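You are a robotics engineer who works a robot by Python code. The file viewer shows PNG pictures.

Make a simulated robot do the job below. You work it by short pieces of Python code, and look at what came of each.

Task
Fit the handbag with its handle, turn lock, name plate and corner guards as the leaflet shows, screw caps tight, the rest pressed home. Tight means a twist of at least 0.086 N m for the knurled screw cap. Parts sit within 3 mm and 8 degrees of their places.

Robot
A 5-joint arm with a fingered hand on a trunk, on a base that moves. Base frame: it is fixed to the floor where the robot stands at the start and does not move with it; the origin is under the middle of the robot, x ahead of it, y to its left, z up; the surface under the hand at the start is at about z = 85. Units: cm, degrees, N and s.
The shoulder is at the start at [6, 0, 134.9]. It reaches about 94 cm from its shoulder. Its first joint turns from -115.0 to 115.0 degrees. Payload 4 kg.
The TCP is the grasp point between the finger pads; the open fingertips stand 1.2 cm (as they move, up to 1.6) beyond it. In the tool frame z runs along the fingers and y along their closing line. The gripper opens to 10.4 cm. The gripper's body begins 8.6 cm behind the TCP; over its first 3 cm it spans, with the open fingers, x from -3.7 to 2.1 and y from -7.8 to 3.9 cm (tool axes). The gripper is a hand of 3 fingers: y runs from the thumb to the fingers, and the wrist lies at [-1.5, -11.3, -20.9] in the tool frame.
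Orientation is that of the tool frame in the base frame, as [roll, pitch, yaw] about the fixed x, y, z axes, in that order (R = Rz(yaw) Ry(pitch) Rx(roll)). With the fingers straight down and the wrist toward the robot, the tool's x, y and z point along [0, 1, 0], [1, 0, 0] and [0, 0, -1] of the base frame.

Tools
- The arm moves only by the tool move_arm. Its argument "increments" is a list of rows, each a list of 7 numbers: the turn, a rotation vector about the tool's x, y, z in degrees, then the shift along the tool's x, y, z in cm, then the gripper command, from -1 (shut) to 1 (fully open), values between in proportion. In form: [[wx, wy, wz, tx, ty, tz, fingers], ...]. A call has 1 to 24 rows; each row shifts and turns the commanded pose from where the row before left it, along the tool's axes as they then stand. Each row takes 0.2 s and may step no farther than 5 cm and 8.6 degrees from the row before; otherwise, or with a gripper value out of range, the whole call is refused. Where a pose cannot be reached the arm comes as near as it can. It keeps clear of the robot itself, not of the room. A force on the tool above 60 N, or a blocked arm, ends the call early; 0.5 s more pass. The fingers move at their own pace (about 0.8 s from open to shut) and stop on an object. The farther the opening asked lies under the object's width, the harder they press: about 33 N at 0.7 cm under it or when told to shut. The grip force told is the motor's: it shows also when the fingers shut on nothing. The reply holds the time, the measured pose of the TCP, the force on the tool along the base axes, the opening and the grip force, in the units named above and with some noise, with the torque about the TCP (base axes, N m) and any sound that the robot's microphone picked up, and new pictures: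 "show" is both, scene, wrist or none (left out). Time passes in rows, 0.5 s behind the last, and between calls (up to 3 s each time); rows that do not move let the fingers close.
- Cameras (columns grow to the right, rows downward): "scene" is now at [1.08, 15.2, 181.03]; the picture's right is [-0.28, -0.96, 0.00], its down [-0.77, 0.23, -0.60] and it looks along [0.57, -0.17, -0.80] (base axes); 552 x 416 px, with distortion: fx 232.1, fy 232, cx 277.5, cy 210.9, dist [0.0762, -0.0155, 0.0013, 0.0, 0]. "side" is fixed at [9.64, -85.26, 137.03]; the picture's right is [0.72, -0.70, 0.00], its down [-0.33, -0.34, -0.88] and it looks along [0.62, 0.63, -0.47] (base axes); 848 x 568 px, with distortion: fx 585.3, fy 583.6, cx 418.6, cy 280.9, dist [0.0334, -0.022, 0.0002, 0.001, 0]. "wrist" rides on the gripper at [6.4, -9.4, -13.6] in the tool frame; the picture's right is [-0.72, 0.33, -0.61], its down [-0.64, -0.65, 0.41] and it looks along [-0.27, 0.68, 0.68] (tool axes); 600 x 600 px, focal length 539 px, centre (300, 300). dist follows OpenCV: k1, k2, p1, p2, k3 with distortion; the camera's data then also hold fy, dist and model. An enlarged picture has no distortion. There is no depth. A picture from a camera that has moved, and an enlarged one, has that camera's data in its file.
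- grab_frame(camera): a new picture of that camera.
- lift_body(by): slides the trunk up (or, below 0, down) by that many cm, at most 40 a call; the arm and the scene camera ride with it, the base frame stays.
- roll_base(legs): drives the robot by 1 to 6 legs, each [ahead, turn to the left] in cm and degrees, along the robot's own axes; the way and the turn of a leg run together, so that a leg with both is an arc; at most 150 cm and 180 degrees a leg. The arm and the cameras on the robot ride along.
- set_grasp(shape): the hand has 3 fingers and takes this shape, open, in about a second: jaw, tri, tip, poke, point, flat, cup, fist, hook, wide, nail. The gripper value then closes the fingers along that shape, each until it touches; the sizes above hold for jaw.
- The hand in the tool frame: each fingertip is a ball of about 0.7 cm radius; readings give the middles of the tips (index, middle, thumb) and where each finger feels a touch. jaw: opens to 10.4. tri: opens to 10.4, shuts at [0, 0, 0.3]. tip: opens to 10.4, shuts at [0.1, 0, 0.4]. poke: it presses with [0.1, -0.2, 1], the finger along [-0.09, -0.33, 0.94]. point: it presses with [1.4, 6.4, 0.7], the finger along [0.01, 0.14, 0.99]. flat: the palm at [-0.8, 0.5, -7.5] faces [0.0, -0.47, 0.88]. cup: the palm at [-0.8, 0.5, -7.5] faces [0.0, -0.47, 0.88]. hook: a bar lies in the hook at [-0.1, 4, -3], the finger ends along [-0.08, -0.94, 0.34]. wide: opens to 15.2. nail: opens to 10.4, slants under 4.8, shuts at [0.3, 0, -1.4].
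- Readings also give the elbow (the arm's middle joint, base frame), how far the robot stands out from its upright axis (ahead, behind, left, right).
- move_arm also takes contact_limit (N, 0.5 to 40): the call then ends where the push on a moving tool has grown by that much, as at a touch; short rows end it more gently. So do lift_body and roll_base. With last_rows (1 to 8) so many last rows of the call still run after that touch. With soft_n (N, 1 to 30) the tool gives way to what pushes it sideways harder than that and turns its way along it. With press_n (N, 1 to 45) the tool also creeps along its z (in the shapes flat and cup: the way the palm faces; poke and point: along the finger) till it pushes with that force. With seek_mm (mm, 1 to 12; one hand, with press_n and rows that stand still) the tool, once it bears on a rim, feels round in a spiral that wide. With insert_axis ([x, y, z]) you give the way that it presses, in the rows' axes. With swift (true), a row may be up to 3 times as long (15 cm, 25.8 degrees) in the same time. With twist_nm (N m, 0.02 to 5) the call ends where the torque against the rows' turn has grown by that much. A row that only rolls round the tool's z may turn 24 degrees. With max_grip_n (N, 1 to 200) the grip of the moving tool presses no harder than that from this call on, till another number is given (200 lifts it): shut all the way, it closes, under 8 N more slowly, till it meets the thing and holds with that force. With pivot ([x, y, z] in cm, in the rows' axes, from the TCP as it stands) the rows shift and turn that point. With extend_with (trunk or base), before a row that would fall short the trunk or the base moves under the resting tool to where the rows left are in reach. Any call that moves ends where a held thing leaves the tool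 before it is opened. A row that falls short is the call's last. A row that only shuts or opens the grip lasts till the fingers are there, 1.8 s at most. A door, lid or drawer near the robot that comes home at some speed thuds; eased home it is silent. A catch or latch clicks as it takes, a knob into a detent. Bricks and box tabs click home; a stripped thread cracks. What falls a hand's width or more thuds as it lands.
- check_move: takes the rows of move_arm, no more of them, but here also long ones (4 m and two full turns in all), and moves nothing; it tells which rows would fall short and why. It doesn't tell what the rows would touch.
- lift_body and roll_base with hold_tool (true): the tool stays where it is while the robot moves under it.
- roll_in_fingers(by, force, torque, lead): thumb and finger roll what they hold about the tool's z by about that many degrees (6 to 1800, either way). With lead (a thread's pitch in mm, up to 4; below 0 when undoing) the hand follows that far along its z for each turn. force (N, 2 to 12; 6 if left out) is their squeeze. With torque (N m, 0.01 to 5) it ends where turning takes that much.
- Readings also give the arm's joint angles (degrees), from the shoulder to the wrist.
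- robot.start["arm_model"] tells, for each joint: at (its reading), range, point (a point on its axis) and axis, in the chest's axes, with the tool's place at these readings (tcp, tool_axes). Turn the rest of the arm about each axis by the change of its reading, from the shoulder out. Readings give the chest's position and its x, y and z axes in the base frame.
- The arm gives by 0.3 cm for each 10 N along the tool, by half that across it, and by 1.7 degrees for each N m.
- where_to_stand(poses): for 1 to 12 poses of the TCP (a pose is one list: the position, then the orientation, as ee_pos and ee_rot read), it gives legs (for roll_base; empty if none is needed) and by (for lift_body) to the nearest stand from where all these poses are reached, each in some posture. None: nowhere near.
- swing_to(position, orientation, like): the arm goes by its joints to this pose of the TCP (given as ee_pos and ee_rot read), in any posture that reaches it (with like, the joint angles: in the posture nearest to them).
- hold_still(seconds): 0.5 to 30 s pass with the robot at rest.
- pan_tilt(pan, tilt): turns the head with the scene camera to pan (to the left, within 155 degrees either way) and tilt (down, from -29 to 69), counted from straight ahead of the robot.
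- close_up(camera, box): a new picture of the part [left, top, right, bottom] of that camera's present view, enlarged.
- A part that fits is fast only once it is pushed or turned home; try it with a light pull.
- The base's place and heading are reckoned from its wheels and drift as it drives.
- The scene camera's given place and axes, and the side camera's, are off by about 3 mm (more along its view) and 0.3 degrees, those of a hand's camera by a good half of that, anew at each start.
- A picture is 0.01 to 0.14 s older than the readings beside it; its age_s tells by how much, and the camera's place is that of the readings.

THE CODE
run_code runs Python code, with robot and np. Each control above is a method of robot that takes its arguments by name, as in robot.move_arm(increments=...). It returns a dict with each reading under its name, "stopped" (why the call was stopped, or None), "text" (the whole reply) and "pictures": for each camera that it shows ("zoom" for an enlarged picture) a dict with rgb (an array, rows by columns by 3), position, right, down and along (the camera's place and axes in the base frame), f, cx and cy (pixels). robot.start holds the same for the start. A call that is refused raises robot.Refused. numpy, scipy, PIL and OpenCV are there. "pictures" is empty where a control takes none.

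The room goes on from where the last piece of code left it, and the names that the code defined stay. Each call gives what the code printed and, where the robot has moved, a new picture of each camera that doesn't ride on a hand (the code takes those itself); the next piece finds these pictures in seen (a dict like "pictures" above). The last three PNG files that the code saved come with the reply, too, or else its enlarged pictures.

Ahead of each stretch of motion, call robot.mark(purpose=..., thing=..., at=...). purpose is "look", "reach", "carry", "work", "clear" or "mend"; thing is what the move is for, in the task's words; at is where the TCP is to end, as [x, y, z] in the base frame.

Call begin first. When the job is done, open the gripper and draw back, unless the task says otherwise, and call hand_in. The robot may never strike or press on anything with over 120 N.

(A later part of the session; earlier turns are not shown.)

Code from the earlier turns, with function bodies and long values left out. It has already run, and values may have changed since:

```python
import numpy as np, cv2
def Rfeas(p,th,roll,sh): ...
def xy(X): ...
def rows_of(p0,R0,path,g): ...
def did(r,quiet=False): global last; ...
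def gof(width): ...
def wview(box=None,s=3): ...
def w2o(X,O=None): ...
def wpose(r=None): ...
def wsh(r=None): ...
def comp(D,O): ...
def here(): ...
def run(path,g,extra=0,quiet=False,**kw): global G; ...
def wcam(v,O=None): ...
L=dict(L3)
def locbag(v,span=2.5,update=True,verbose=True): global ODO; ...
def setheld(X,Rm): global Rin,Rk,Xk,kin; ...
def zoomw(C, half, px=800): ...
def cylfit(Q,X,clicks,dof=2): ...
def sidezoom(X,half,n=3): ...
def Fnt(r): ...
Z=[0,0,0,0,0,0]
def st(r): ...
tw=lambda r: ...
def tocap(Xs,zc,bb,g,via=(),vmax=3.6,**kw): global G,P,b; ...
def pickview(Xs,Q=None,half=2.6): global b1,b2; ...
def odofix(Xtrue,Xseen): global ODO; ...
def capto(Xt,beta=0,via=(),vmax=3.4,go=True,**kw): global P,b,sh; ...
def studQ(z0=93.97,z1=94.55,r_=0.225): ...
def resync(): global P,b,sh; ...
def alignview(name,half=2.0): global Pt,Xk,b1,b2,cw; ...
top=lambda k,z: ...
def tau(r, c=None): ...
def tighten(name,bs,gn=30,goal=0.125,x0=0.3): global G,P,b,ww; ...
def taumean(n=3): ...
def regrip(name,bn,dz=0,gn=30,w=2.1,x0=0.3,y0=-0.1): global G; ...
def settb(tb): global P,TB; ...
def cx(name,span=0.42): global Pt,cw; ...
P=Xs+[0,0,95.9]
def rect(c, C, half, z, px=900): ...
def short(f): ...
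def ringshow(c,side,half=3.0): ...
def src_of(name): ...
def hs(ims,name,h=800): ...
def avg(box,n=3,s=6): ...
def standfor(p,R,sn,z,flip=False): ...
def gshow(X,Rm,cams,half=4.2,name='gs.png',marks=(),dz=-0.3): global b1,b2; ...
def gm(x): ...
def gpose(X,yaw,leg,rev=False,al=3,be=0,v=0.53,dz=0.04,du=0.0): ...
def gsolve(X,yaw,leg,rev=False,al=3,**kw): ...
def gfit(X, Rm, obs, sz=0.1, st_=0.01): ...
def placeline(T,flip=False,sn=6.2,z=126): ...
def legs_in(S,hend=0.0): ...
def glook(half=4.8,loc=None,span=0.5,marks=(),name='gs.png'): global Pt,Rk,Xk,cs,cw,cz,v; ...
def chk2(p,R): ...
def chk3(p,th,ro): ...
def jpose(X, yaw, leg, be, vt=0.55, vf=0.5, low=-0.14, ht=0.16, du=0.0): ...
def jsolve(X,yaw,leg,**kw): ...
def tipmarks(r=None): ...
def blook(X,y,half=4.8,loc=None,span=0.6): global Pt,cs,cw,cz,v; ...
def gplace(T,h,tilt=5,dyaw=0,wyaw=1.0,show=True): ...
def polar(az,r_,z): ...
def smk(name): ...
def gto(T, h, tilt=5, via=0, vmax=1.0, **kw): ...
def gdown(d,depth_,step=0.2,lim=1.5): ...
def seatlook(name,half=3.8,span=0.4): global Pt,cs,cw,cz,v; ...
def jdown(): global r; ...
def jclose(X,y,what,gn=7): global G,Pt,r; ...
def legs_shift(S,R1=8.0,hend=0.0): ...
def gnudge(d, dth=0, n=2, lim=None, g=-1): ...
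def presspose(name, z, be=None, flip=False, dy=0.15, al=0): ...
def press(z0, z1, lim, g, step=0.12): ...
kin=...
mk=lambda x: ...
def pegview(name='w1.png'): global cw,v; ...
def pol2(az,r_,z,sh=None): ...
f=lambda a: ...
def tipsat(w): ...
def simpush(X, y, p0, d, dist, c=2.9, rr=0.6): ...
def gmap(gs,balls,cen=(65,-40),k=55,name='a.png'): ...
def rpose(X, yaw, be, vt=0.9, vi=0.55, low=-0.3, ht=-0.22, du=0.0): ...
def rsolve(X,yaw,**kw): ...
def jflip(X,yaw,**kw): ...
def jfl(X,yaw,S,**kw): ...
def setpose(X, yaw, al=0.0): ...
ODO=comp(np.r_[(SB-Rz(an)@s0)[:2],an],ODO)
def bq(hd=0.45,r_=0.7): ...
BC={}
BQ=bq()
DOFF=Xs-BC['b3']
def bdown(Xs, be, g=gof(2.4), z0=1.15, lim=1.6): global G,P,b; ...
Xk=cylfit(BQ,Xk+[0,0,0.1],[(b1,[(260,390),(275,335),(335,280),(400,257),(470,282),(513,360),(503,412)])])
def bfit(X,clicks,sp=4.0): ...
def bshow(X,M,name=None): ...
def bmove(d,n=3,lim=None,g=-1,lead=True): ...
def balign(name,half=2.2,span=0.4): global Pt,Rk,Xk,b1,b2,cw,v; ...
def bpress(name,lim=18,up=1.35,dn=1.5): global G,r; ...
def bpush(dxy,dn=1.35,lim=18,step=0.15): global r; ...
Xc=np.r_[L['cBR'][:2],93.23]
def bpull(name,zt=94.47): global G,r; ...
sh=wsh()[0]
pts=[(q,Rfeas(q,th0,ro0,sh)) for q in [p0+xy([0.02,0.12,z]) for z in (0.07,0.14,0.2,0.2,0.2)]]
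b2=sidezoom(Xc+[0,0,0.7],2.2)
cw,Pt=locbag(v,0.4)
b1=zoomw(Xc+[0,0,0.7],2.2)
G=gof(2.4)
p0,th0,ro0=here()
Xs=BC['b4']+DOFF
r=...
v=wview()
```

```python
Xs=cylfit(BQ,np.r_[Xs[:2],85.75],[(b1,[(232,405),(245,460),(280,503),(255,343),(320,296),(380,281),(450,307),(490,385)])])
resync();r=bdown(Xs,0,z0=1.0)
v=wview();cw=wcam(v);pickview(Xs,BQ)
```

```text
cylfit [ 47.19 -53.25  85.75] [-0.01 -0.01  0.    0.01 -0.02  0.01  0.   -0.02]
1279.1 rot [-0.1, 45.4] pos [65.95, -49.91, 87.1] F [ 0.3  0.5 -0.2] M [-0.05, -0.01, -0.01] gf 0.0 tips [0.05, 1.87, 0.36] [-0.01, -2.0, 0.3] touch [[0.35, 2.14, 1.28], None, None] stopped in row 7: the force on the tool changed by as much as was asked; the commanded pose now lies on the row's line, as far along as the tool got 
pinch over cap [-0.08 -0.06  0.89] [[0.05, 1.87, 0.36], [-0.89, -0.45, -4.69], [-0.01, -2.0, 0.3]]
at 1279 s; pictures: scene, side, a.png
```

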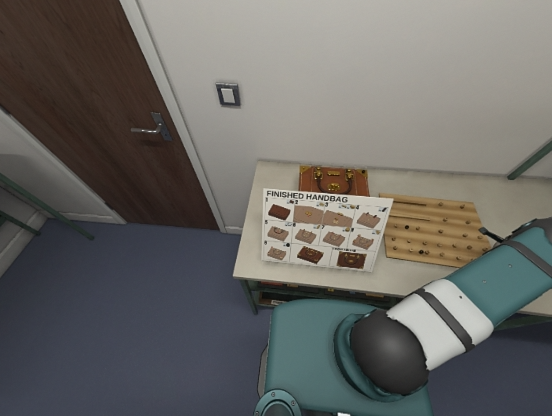

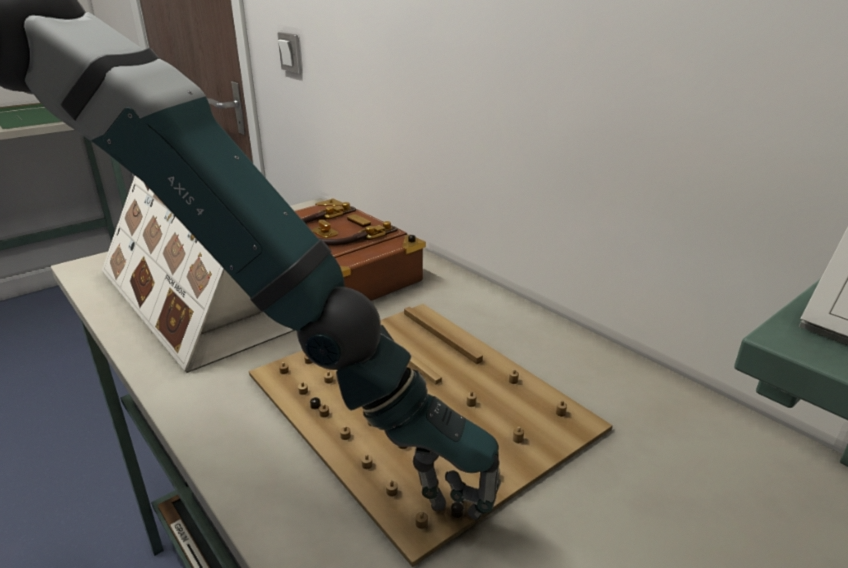

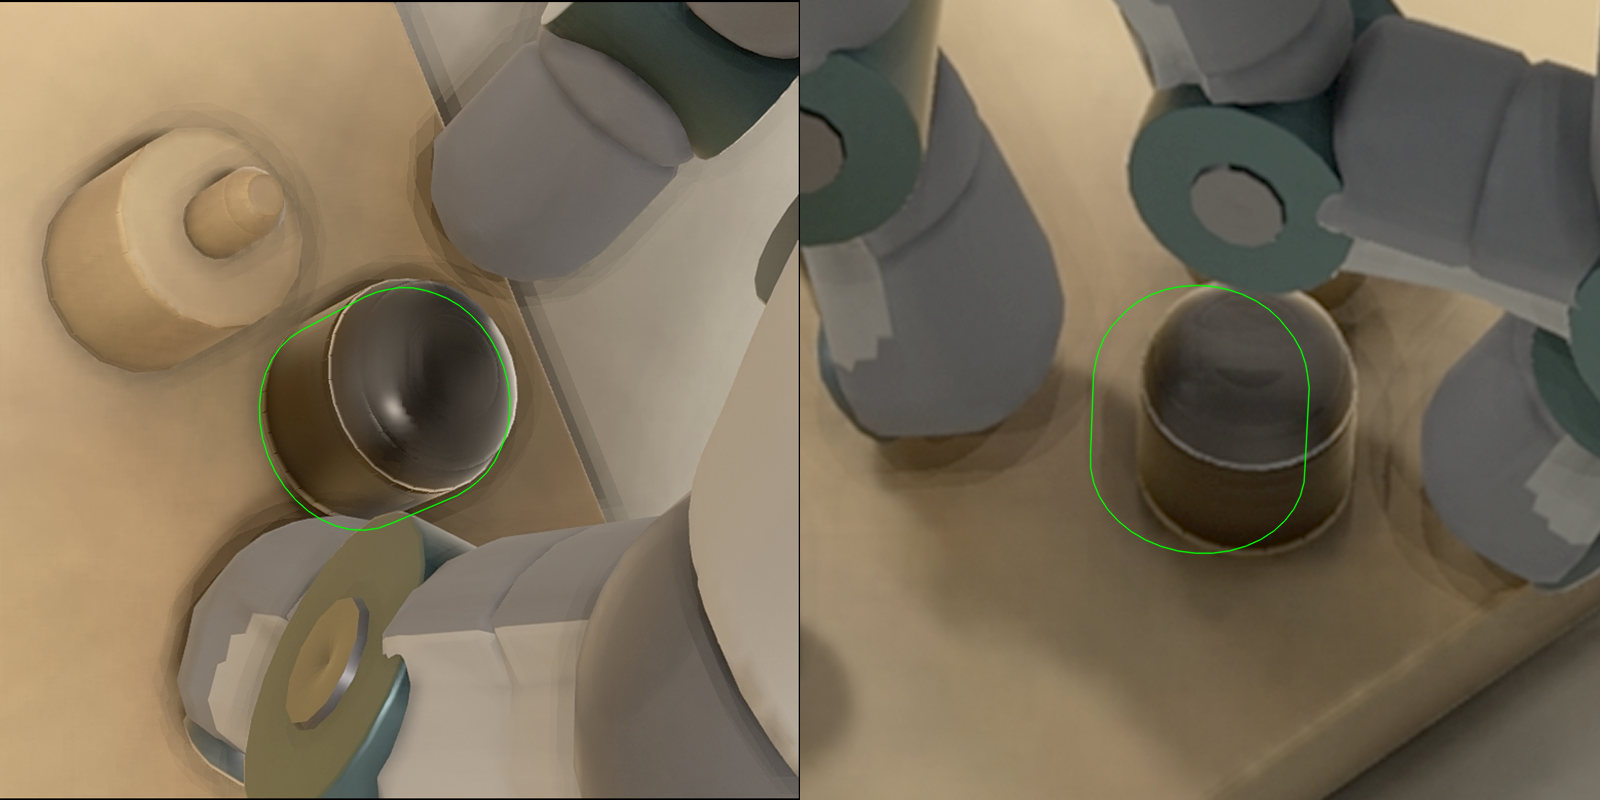

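```python
Xs=cylfit(BQ,Xs,[(b1,[(263,410),(275,465),(305,505),(285,337),(350,293),(410,279),(478,305),(517,385),(500,455),(440,498)])])
resync();R=wpose()[1];e=R.T@(Xs-P);print('cap in pinch',e.round(2))
def bclose(Xs,name):
    global r,G,Pt,v,cw,Xk
    resync();R=wpose()[1];e=R.T@(Xs-P);dx=float(np.clip(e[0],-0.2,0.2)) if abs(e[0])>0.05 else 0.0
    d=R[:,0]*[1,1,0]*dx+[0,0,0.02];p0,th0,ro0=here();q=p0+d
    rows=rows_of(p0,Rfeas(p0,th0,ro0,sh),[(q,Rfeas(q,th0,ro0,sh))],gof(1.9))+[Z+[-1]]
    r=did(robot.move_arm(increments=rows,max_grip_n=5),True);G=-1;st(r);print(r['gripper_width'],r['fingertips'])
    Pt,R=wpose();setheld(Pt+R@np.array([0.05,0,0.3])-[0,0,0.92],np.eye(3));print(kin)
    if 0.9<r['gripper_width']<1.75 and r.get('touch'):
        robot.mark(purpose='carry',thing='black cap',at=w2o(np.r_[L['c'+name][:2],94.6]).tolist())
        r=bmove(np.array([0,0,1.3]),3);print(r['gripper_width'])
    v=wview();cw=wcam(v);Pt,R=wpose();Xk=Pt+R@kin;pickview(Xk,BQ)
bclose(Xs,'BL')
```

```text
cylfit [ 47.22 -53.3   85.75] [-0.   -0.03 -0.04 -0.01 -0.03 -0.01 -0.03 -0.03 -0.02 -0.01]
cap in pinch [0.1  0.06 0.89]
1280.4 rot [-0.1, 45.4] pos [66.01, -49.79, 87.09] F [-0.6 -0.1  0. ] M [0.01, 0.0, 0.0] gf 5.0 tips [0.03, 1.23, 0.45] [0.0, -1.4, 0.38] touch [[0.04, 0.65, 0.5], None, [-0.02, -0.68, 0.54]] None 
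0.62 [[0.03, 1.23, 0.45], [-0.84, -0.43, -4.75], [0.0, -1.4, 0.38]]
[ 0.05 -0.    1.22]
at 1280 s; pictures: scene, side, a.png
```

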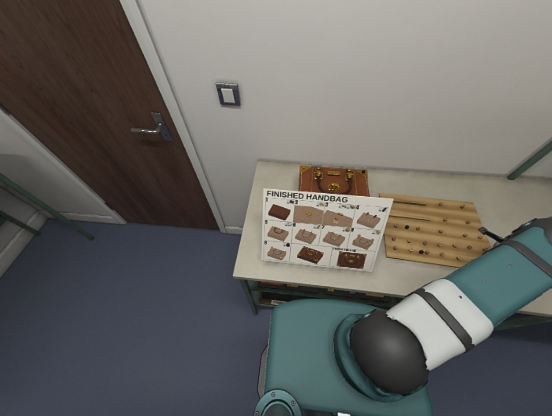

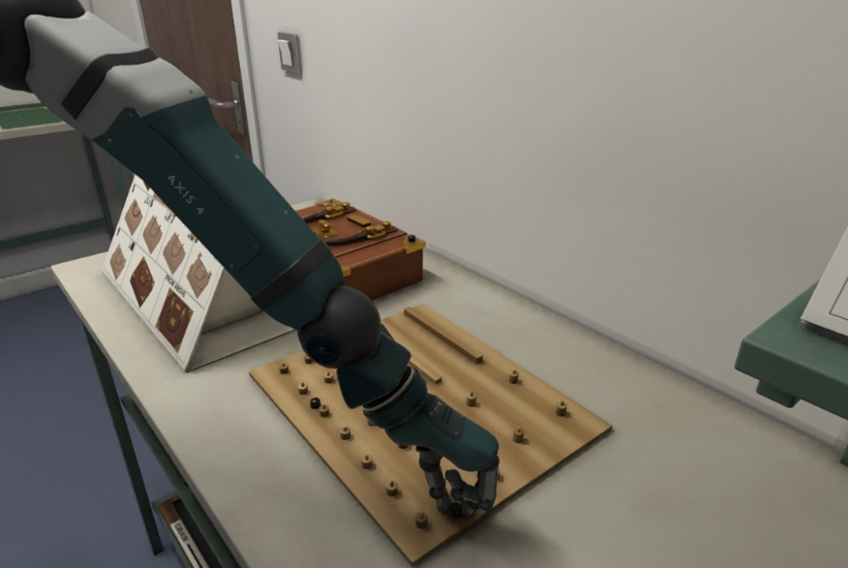

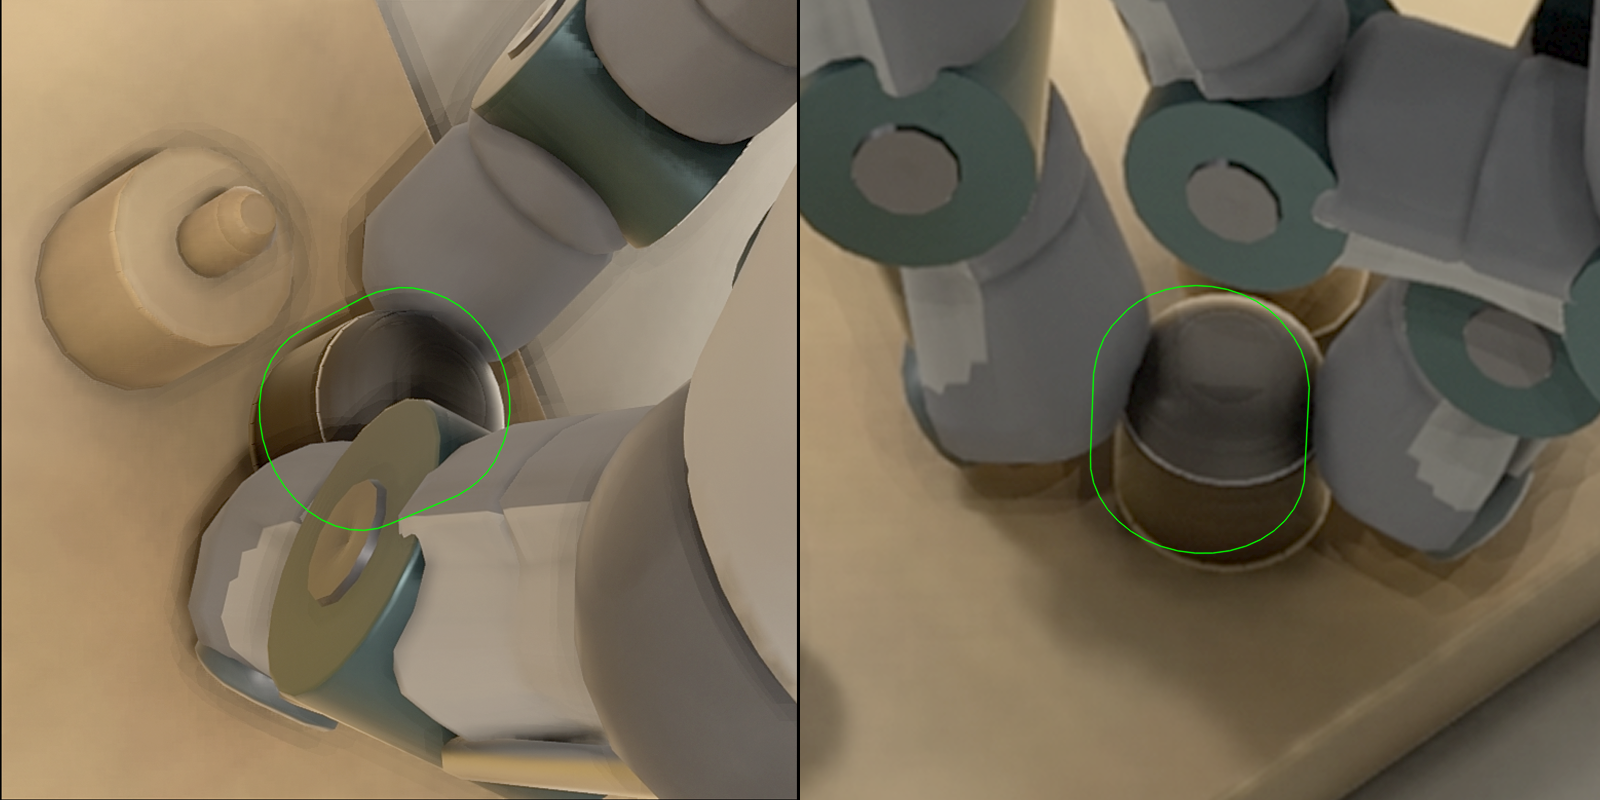

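```python
Xk=cylfit(BQ,np.r_[Xk[:2],85.77],[(b1,[(250,432),(255,462),(272,368),(335,323),(395,309),(470,340),(504,410)])]);setheld(Xk,np.eye(3));print(kin)
robot.mark(purpose='carry',thing='black cap',at=w2o(np.r_[L['cBL'][:2],94.6]).tolist())
r=bmove(np.array([0,0,1.4]),3);print(r['gripper_width'])
v=wview();cw=wcam(v);Pt,R=wpose();Xk=Pt+R@kin;pickview(Xk,BQ)
Xt=np.r_[L['cBL'][:2],94.7]
capto(Xt,0,via=[(48,-52.5,92),(68,-29,98.5),(78,-6,100.5),(78.3,13,99.8)],go=False)
```

```text
cylfit [ 47.15 -53.22  85.77] [-0.01 -0.01  0.01 -0.02  0.02 -0.01 -0.02]
[-0.   -0.08  1.32]
  nt [ 47.25 -53.29  88.45] err [ 0.05 -0.   -0.04] rot err [-0.04 -0.09 -0.  ]
1281.4 rot [-0.1, 45.5] pos [66.07, -49.75, 88.42] F [ 1.  -0.3  0.9] M [-0.01, -0.02, 0.04] gf 3.0 tips [0.08, 1.11, 0.39] [0.08, -1.31, 0.34] touch [[-0.07, 0.59, 0.46], None, [0.02, -0.63, 0.41]] None 
0.79
closing 9.7 D 62.4
rows 30 clear {'fore': 9.0, 'upper': 21.6, 'hand': 13.2, 'cam': 13.4, 'tip': 26.5, 'fing': 22.0} qmin [-9. 57. 65.  5.  0. 59.] qmax [56.5 68.8 77.6 15.2  0.  62.4]
at 1281 s; pictures: scene, side, a.png
```

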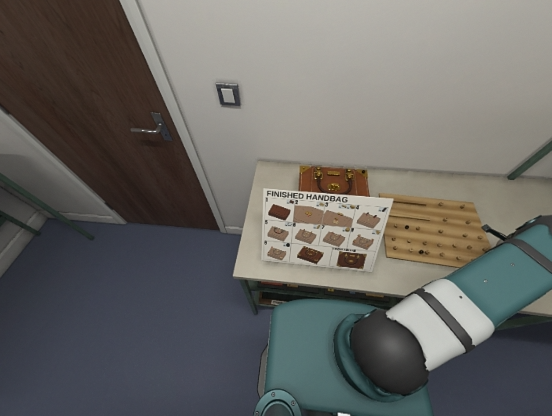

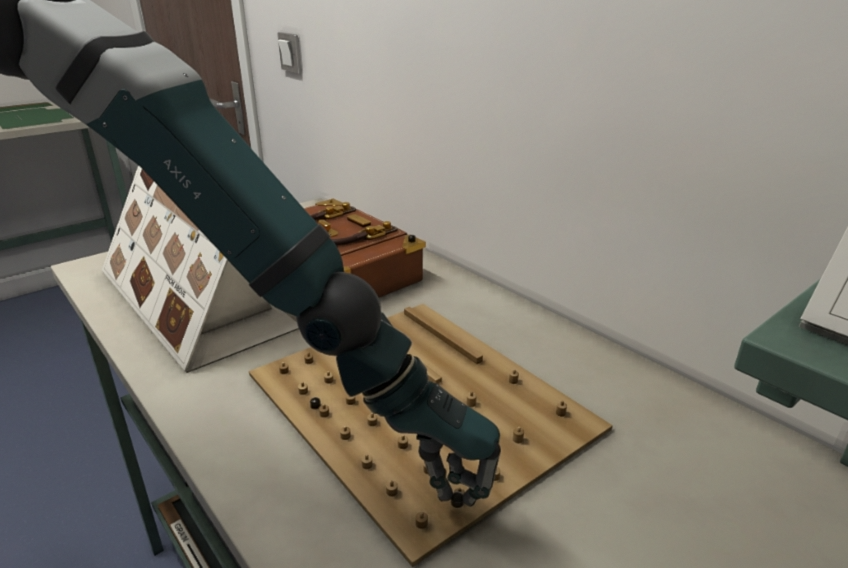

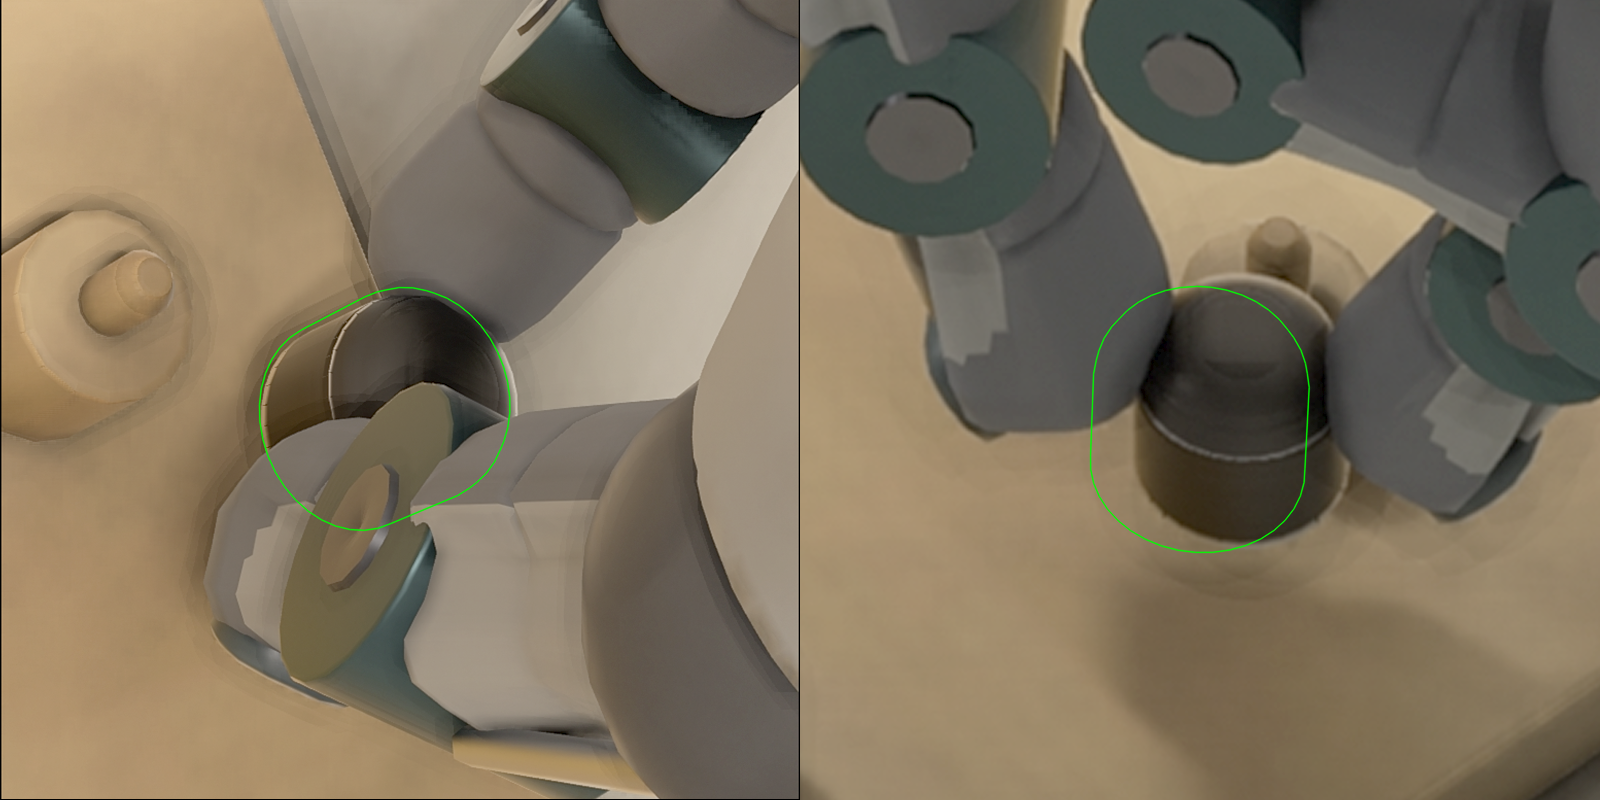

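```python
r=did(robot.hold_still(seconds=0.5),True);st(r);print(r['gripper_width'],r['fingertips'])
v=wview();cw=wcam(v);Pt,R=wpose();Xk=Pt+R@kin;pickview(Xk,BQ)
```

```text
1281.9 rot [-0.1, 45.5] pos [66.08, -49.76, 88.4] F [-0.1 -0.3 -0.1] M [0.04, -0.01, 0.01] gf 3.2 tips [0.08, 1.11, 0.39] [0.08, -1.31, 0.34] touch [[0.02, 0.6, 0.42], None, [0.02, -0.69, 0.43]] None 
0.79 [[0.08, 1.11, 0.39], [-0.85, -0.27, -5.32], [0.08, -1.31, 0.34]]
at 1282 s; pictures: scene, side, a.png
```

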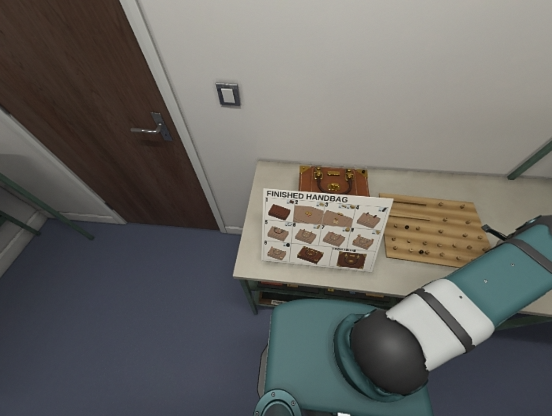

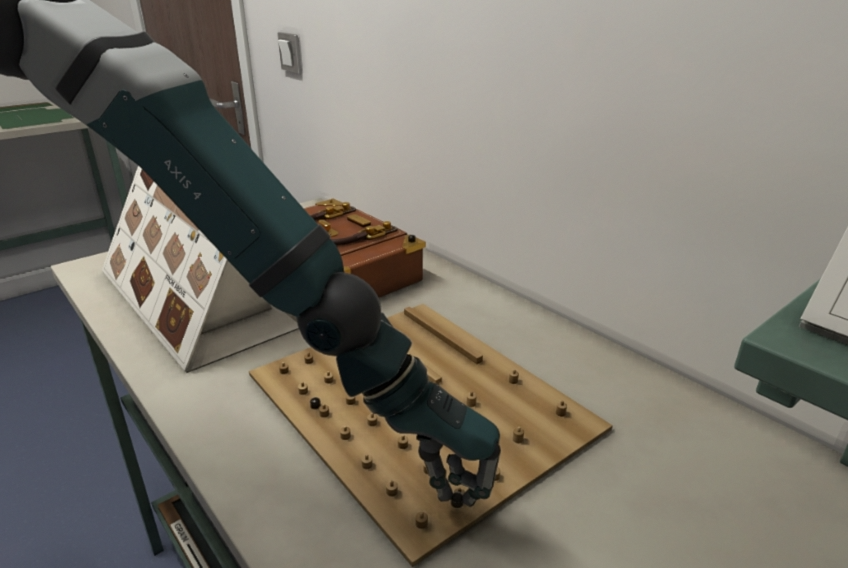

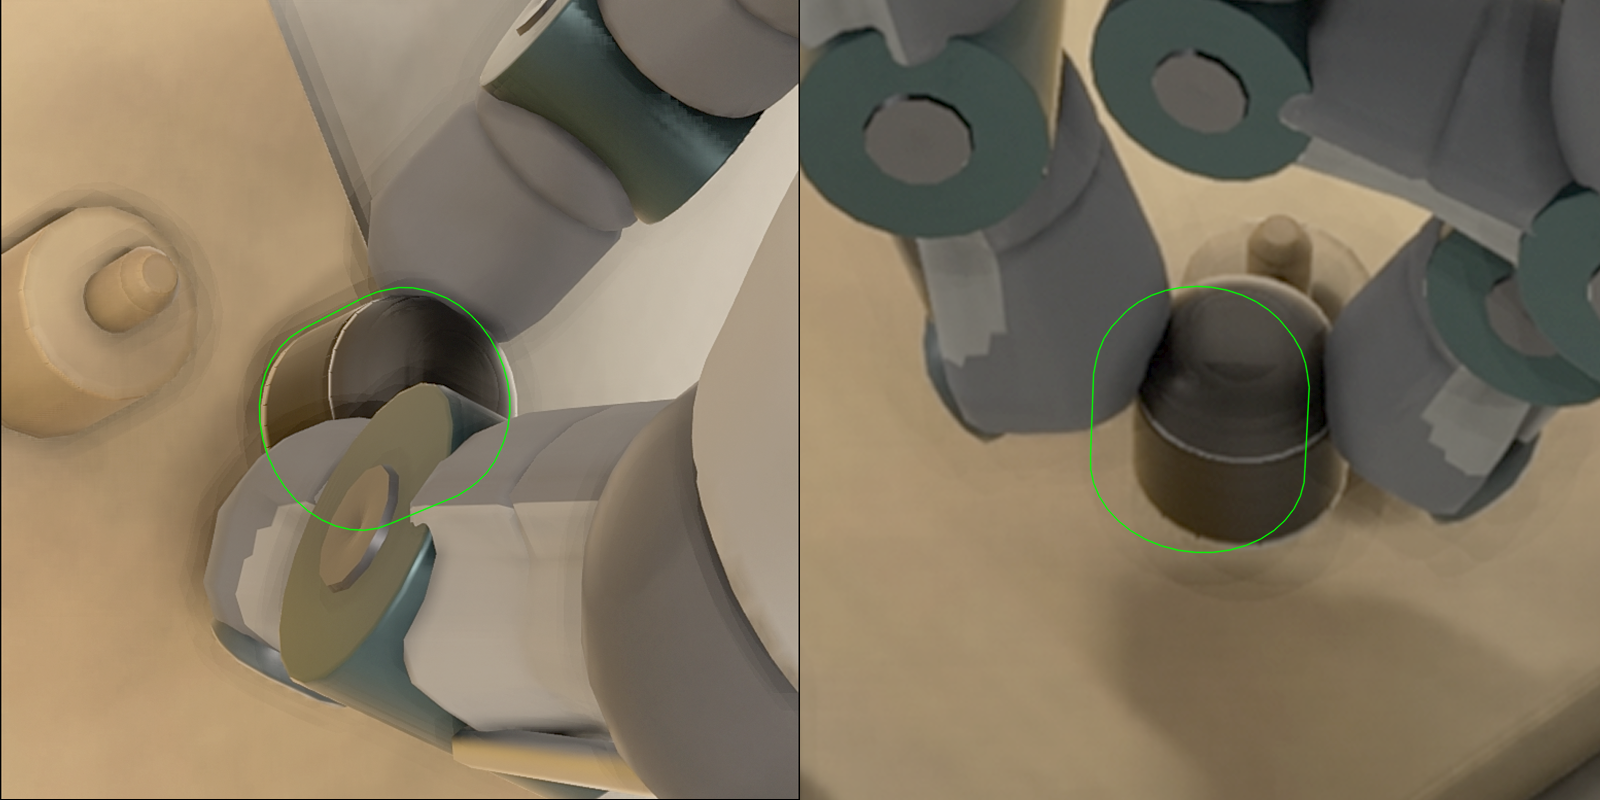

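```python
r=capto(Xt,0,via=[(48,-52.5,92),(68,-29,98.5),(78,-6,100.5),(78.3,13,99.8)],quiet=True,extra=1);st(r);print(r['gripper_width'])
balign('BL',span=1.0)
```

```text
closing 9.7 D 62.4
rows 30 clear {'fore': 9.0, 'upper': 21.6, 'hand': 13.2, 'cam': 13.4, 'tip': 26.5, 'fing': 22.0} qmin [-9. 57. 66.  5.  0. 59.] qmax [56.5 68.8 77.6 15.2  0.  62.4]
  nt [77.97 18.78 95.81] err [-0.23  0.25 -0.21] rot err [-0.02  0.54  0.14]
1288.7 rot [0.0, 111.4] pos [81.76, 26.91, 95.8] F [-0.4  0.4 -0.7] M [0.0, 0.0, 0.0] gf 3.3 tips [0.11, 1.09, 0.31] [0.03, -1.36, 0.35] touch [[0.0, 0.55, 0.38], None, [-0.01, -0.77, 0.41]] None 
0.77
locbag n 27 of 49 rms 0.011 shift [-0.14  0.06  0.08] rot [-0.03 -0.01  0.19]
cap [77.74 18.81 94.57] off the stud [-0.37  0.3 ]
at 1289 s; pictures: scene, side, a.png
```

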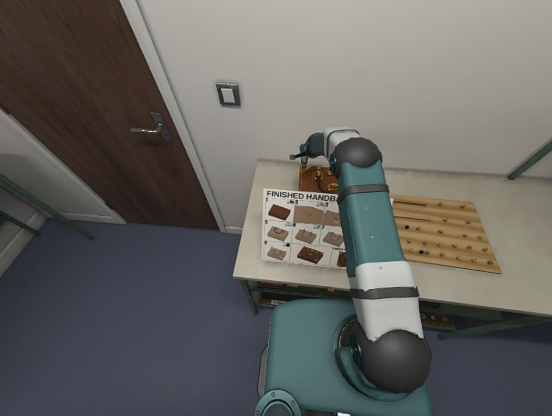

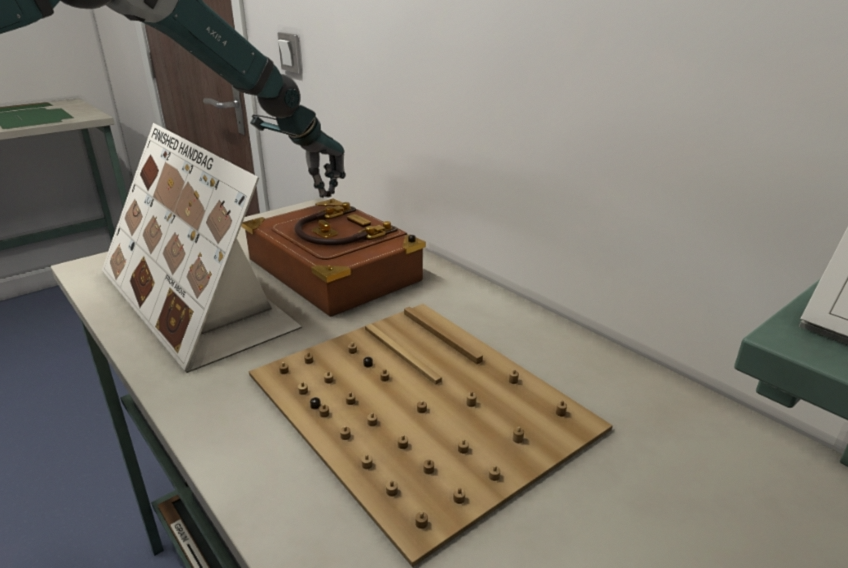

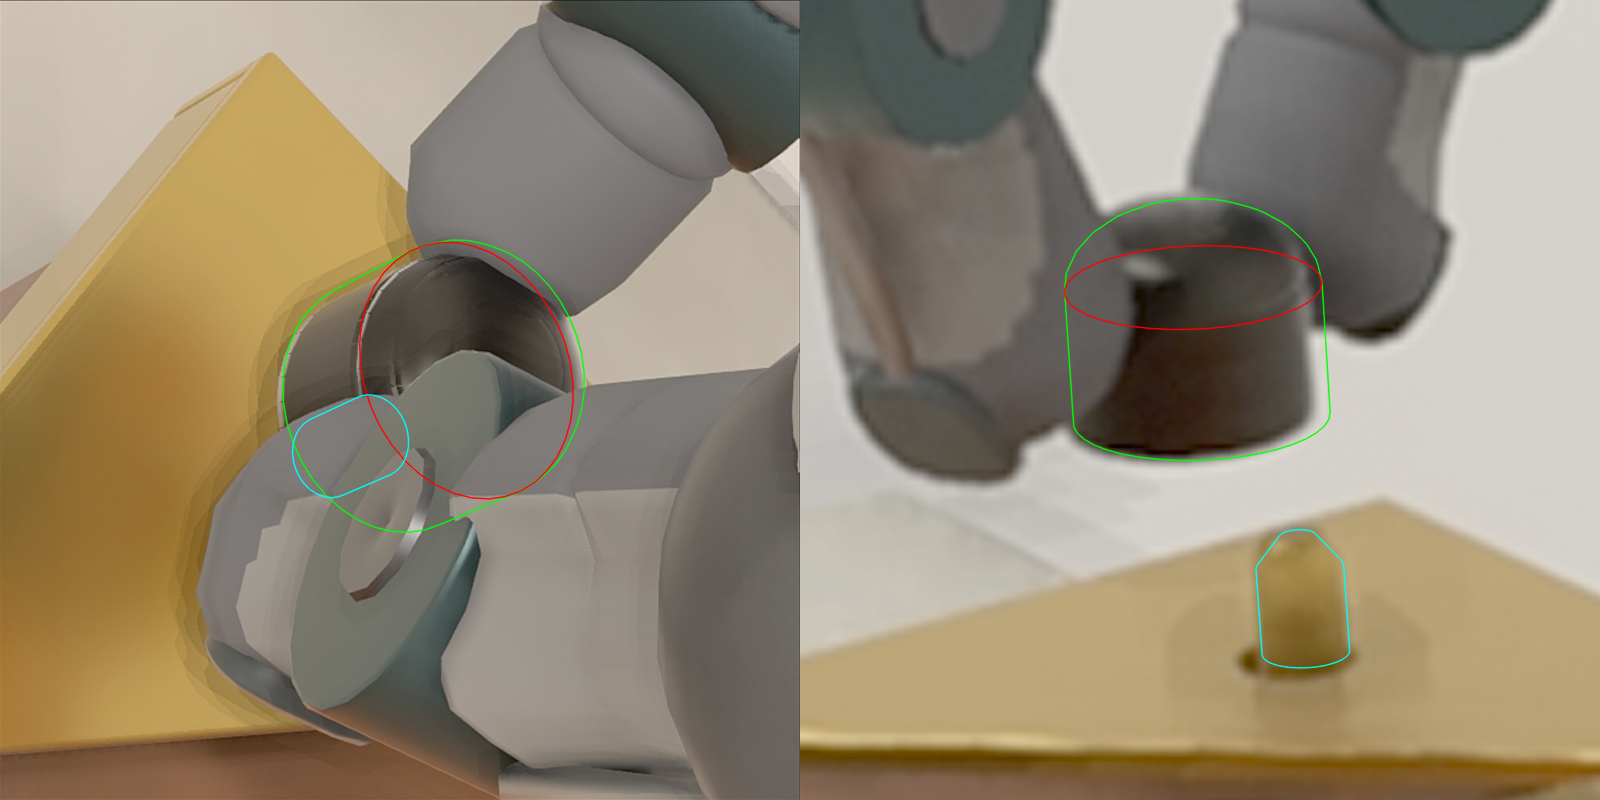

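```python
Xh,Mh=bfit(Xk,[(b1,[(278,405),(286,345),(320,303),(400,261),(582,375)]),(b2,[(280,443),(330,458),(400,458),(470,442),(505,421),(512,400),(505,320),(390,193),(330,205)])])
setheld(Xh,Mh);print(kin)
r=bmove((np.r_[L['cBL'][:2],94.1]-Xh)*[0.85,0.85,1],4,2)
balign('BL')
```

```text
bfit [77.65 18.82 94.61] axis lean (n,t) deg [-0.8 -0.7] [ 0.01 -0.    0.   -0.01 -0.02  0.   -0.01 -0.    0.    0.01  0.01  0.01 -0.01  0.02]
[ 0.02 -0.17  1.28]
  nt [78.25 18.44 95.36] err [ 0.02 -0.13  0.06] rot err [-0.06 -0.15  0.03]
1289.8 rot [0.0, 111.2] pos [82.18, 26.65, 95.35] F [0.7 0.4 0.1] M [0.0, 0.02, -0.02] gf 2.8 tips [0.11, 1.09, 0.31] [0.03, -1.36, 0.35] touch [[-0.07, 0.57, 0.4], None, [-0.01, -0.74, 0.41]] None 
locbag n 17 of 52 rms 0.022 shift [-0.3   0.01  0.08] rot [-0.02 -0.    0.07]
cap [77.78 18.44 94.15] off the stud [-0.34 -0.07]
at 1290 s; pictures: scene, side, a.png
```

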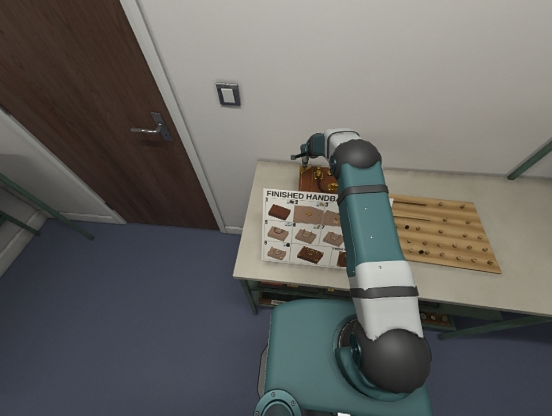

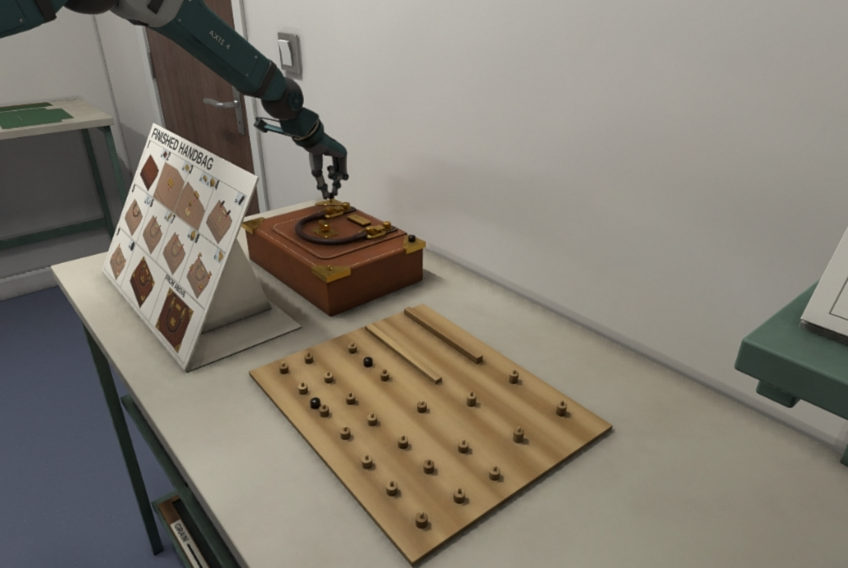

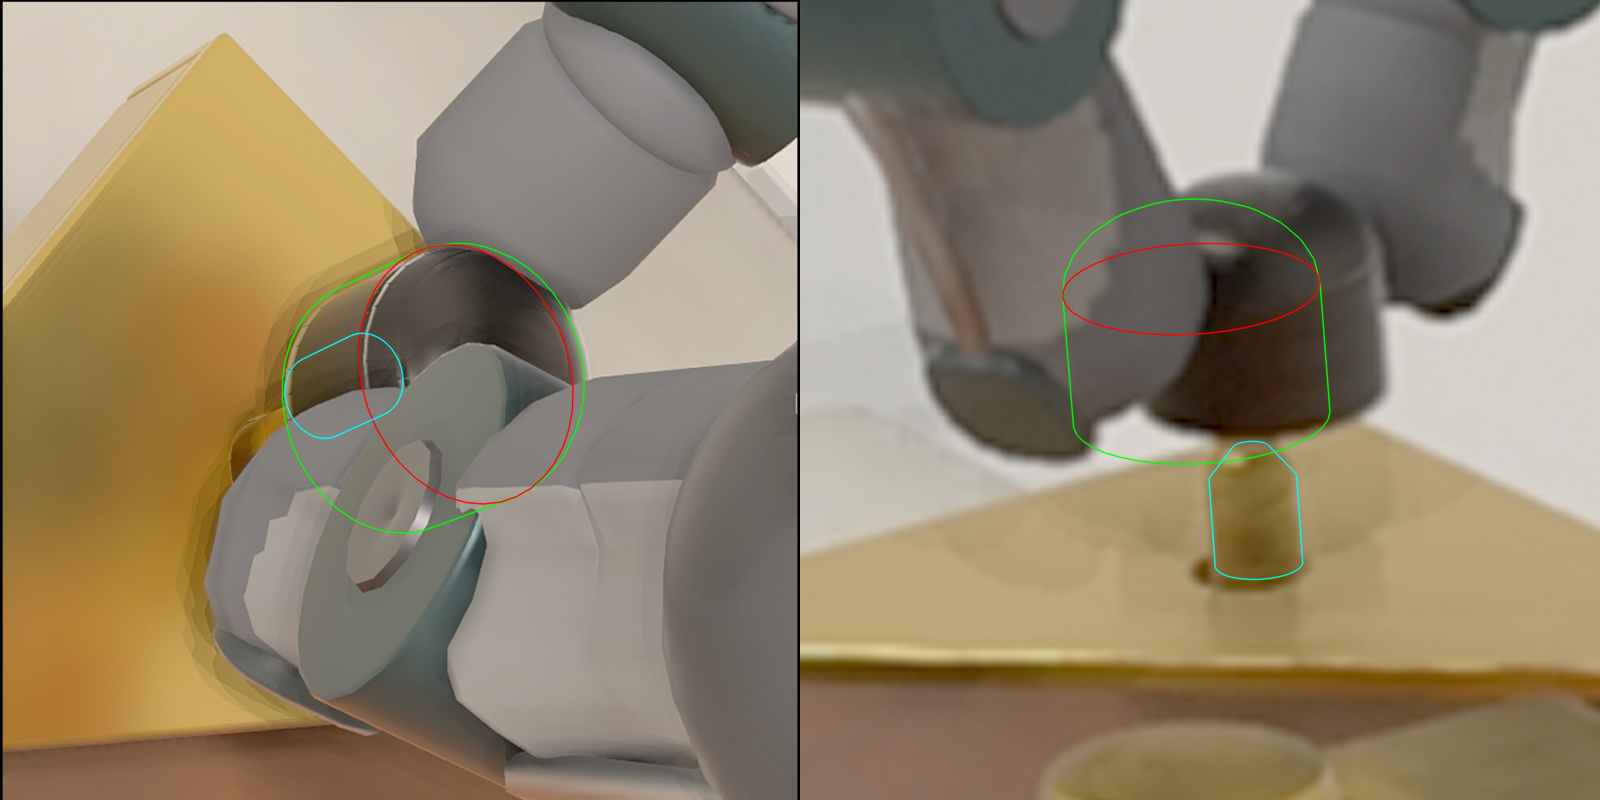

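```python
ODO=comp(np.r_[xy([0.42,0,0])[:2],0],ODO)
balign('BL',span=0.15)
```

```text
locbag n 17 of 47 rms 0.02 shift [-0.02 -0.    0.09] rot [-0.02 -0.   -0.08]
cap [78.17 18.44 94.16] off the stud [ 0.06 -0.07]
at 1290 s; pictures: a.png
```

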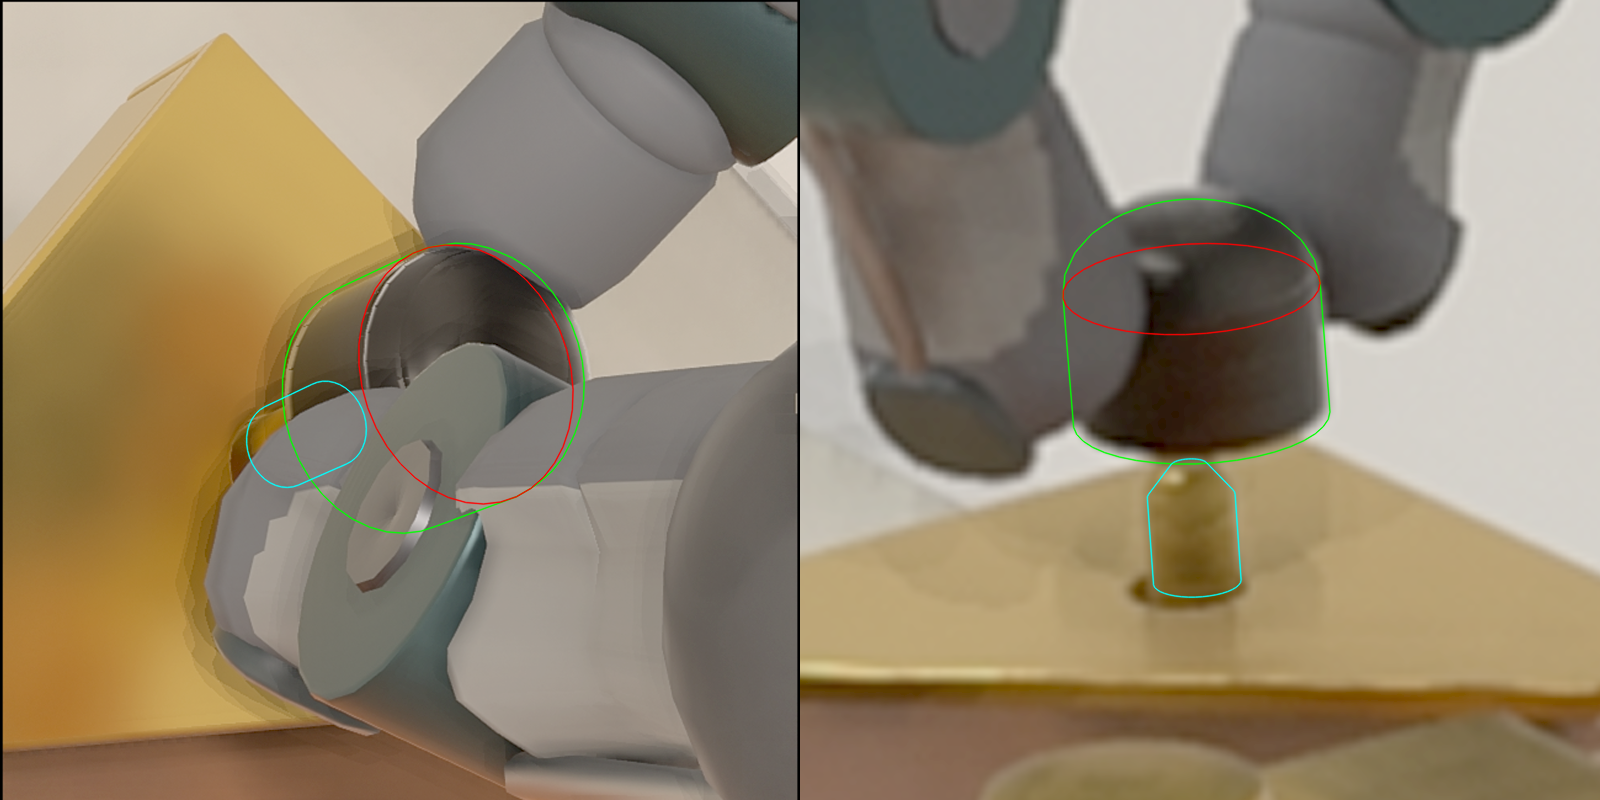

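```python
r=bmove(xy([-0.05,0.06,-0.95]),7,1.6)
balign('BL',span=0.15)
```

```text
STOPPED stopped in row 7: the force on the tool changed by as much as was asked; the commanded pose now lies on the row's line, as far along as the tool got
  nt [78.27 18.58 94.76] err [-0.04  0.07  0.36] rot err [ 0.03 -0.06  0.02]
1291.6 rot [0.0, 111.2] pos [82.05, 26.75, 94.74] F [0.4 1.  0.8] M [-0.02, 0.01, 0.01] gf 3.1 tips [0.05, 1.02, 0.39] [-0.01, -1.04, 0.23] touch [[-0.04, 0.56, 0.38], None, [-0.09, -0.7, 0.38]] stopped in row 7: the force on the tool changed by as much as was asked; the commanded pose now lies on the row's line, as far along as the tool got 
locbag n 26 of 50 rms 0.01 shift [-0.11 -0.04  0.06] rot [-0.02 -0.    0.04]
cap [77.98 18.53 93.55] off the stud [-0.13  0.01]
at 1292 s; pictures: scene, side, a.png
```

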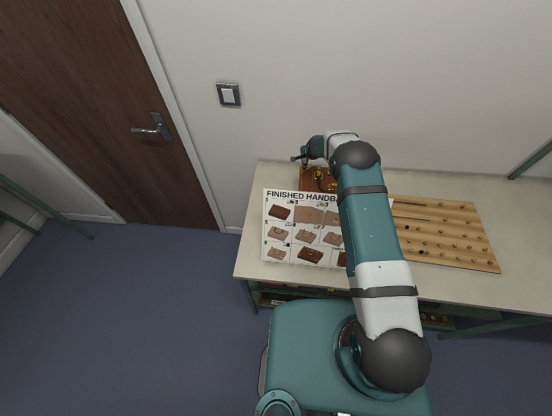

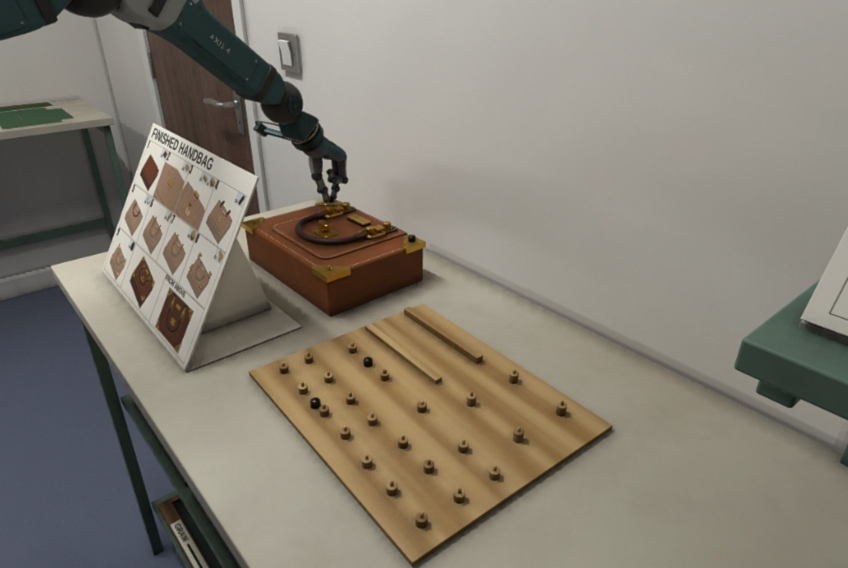

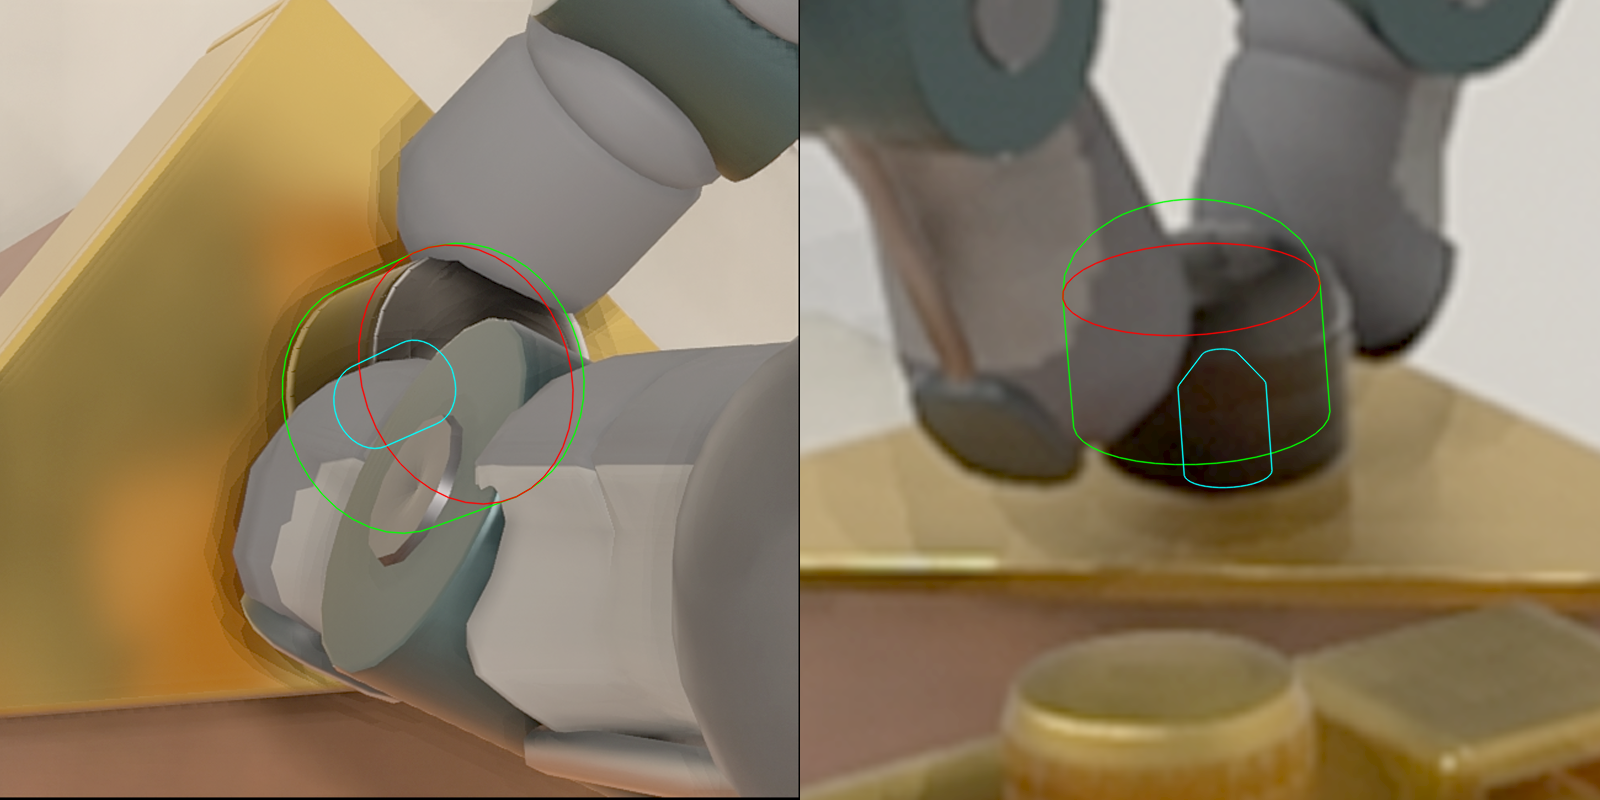

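```python
def bpush(dxy,dn=1.35,lim=18,step=0.15,gn=10):
    global r
    p0,th0,ro0=here();sh=wsh()[0];n=int(round(dn/step))
    pts=[(q,Rfeas(q,th0,ro0,sh)) for q in [p0+dxy+[0,0,-step*i] for i in range(1,n+1)]]
    r=run(pts,-1,quiet=True,contact_limit=lim,max_grip_n=gn);st(r);print('heard',r.get('heard'),r['gripper_width']);return r
def blook2(name,z=93.23,span=0.15):
    global v,cw,Pt,Xc,b1,b2
    v=wview();cw,Pt=locbag(v,span);Xc=np.r_[L['c'+name][:2],z];b1=zoomw(Xc+[0,0,0.7],2.2);b2=sidezoom(Xc+[0,0,0.7],2.2);bshow(Xc,np.eye(3))
robot.mark(purpose='work',thing='black cap',at=w2o(wpose()[0]-[0,0,0.15]).tolist())
r=bpush(xy([0.04,0.02,0]),1.2)
blook2('BL')
```

```text
nt [78.28 18.65 94.32] err [0.08 0.09 0.76] rot err [ 0.06 -0.24 -0.02]
1293.5 rot [0.0, 111.3] pos [82.15, 26.88, 94.43] F [-1.1  1.7 13.6] M [0.0, 0.11, 0.01] gf 9.8 tips [0.16, 0.8, 0.31] [0.1, -1.03, 0.31] touch [[0.11, 0.53, 0.3], None, [0.17, -0.97, 0.8]] None 
heard None 0.58
locbag n 23 of 47 rms 0.014 shift [ 0.02 -0.01  0.1 ] rot [-0.04 -0.01 -0.02]
at 1294 s; pictures: scene, side, a.png
```

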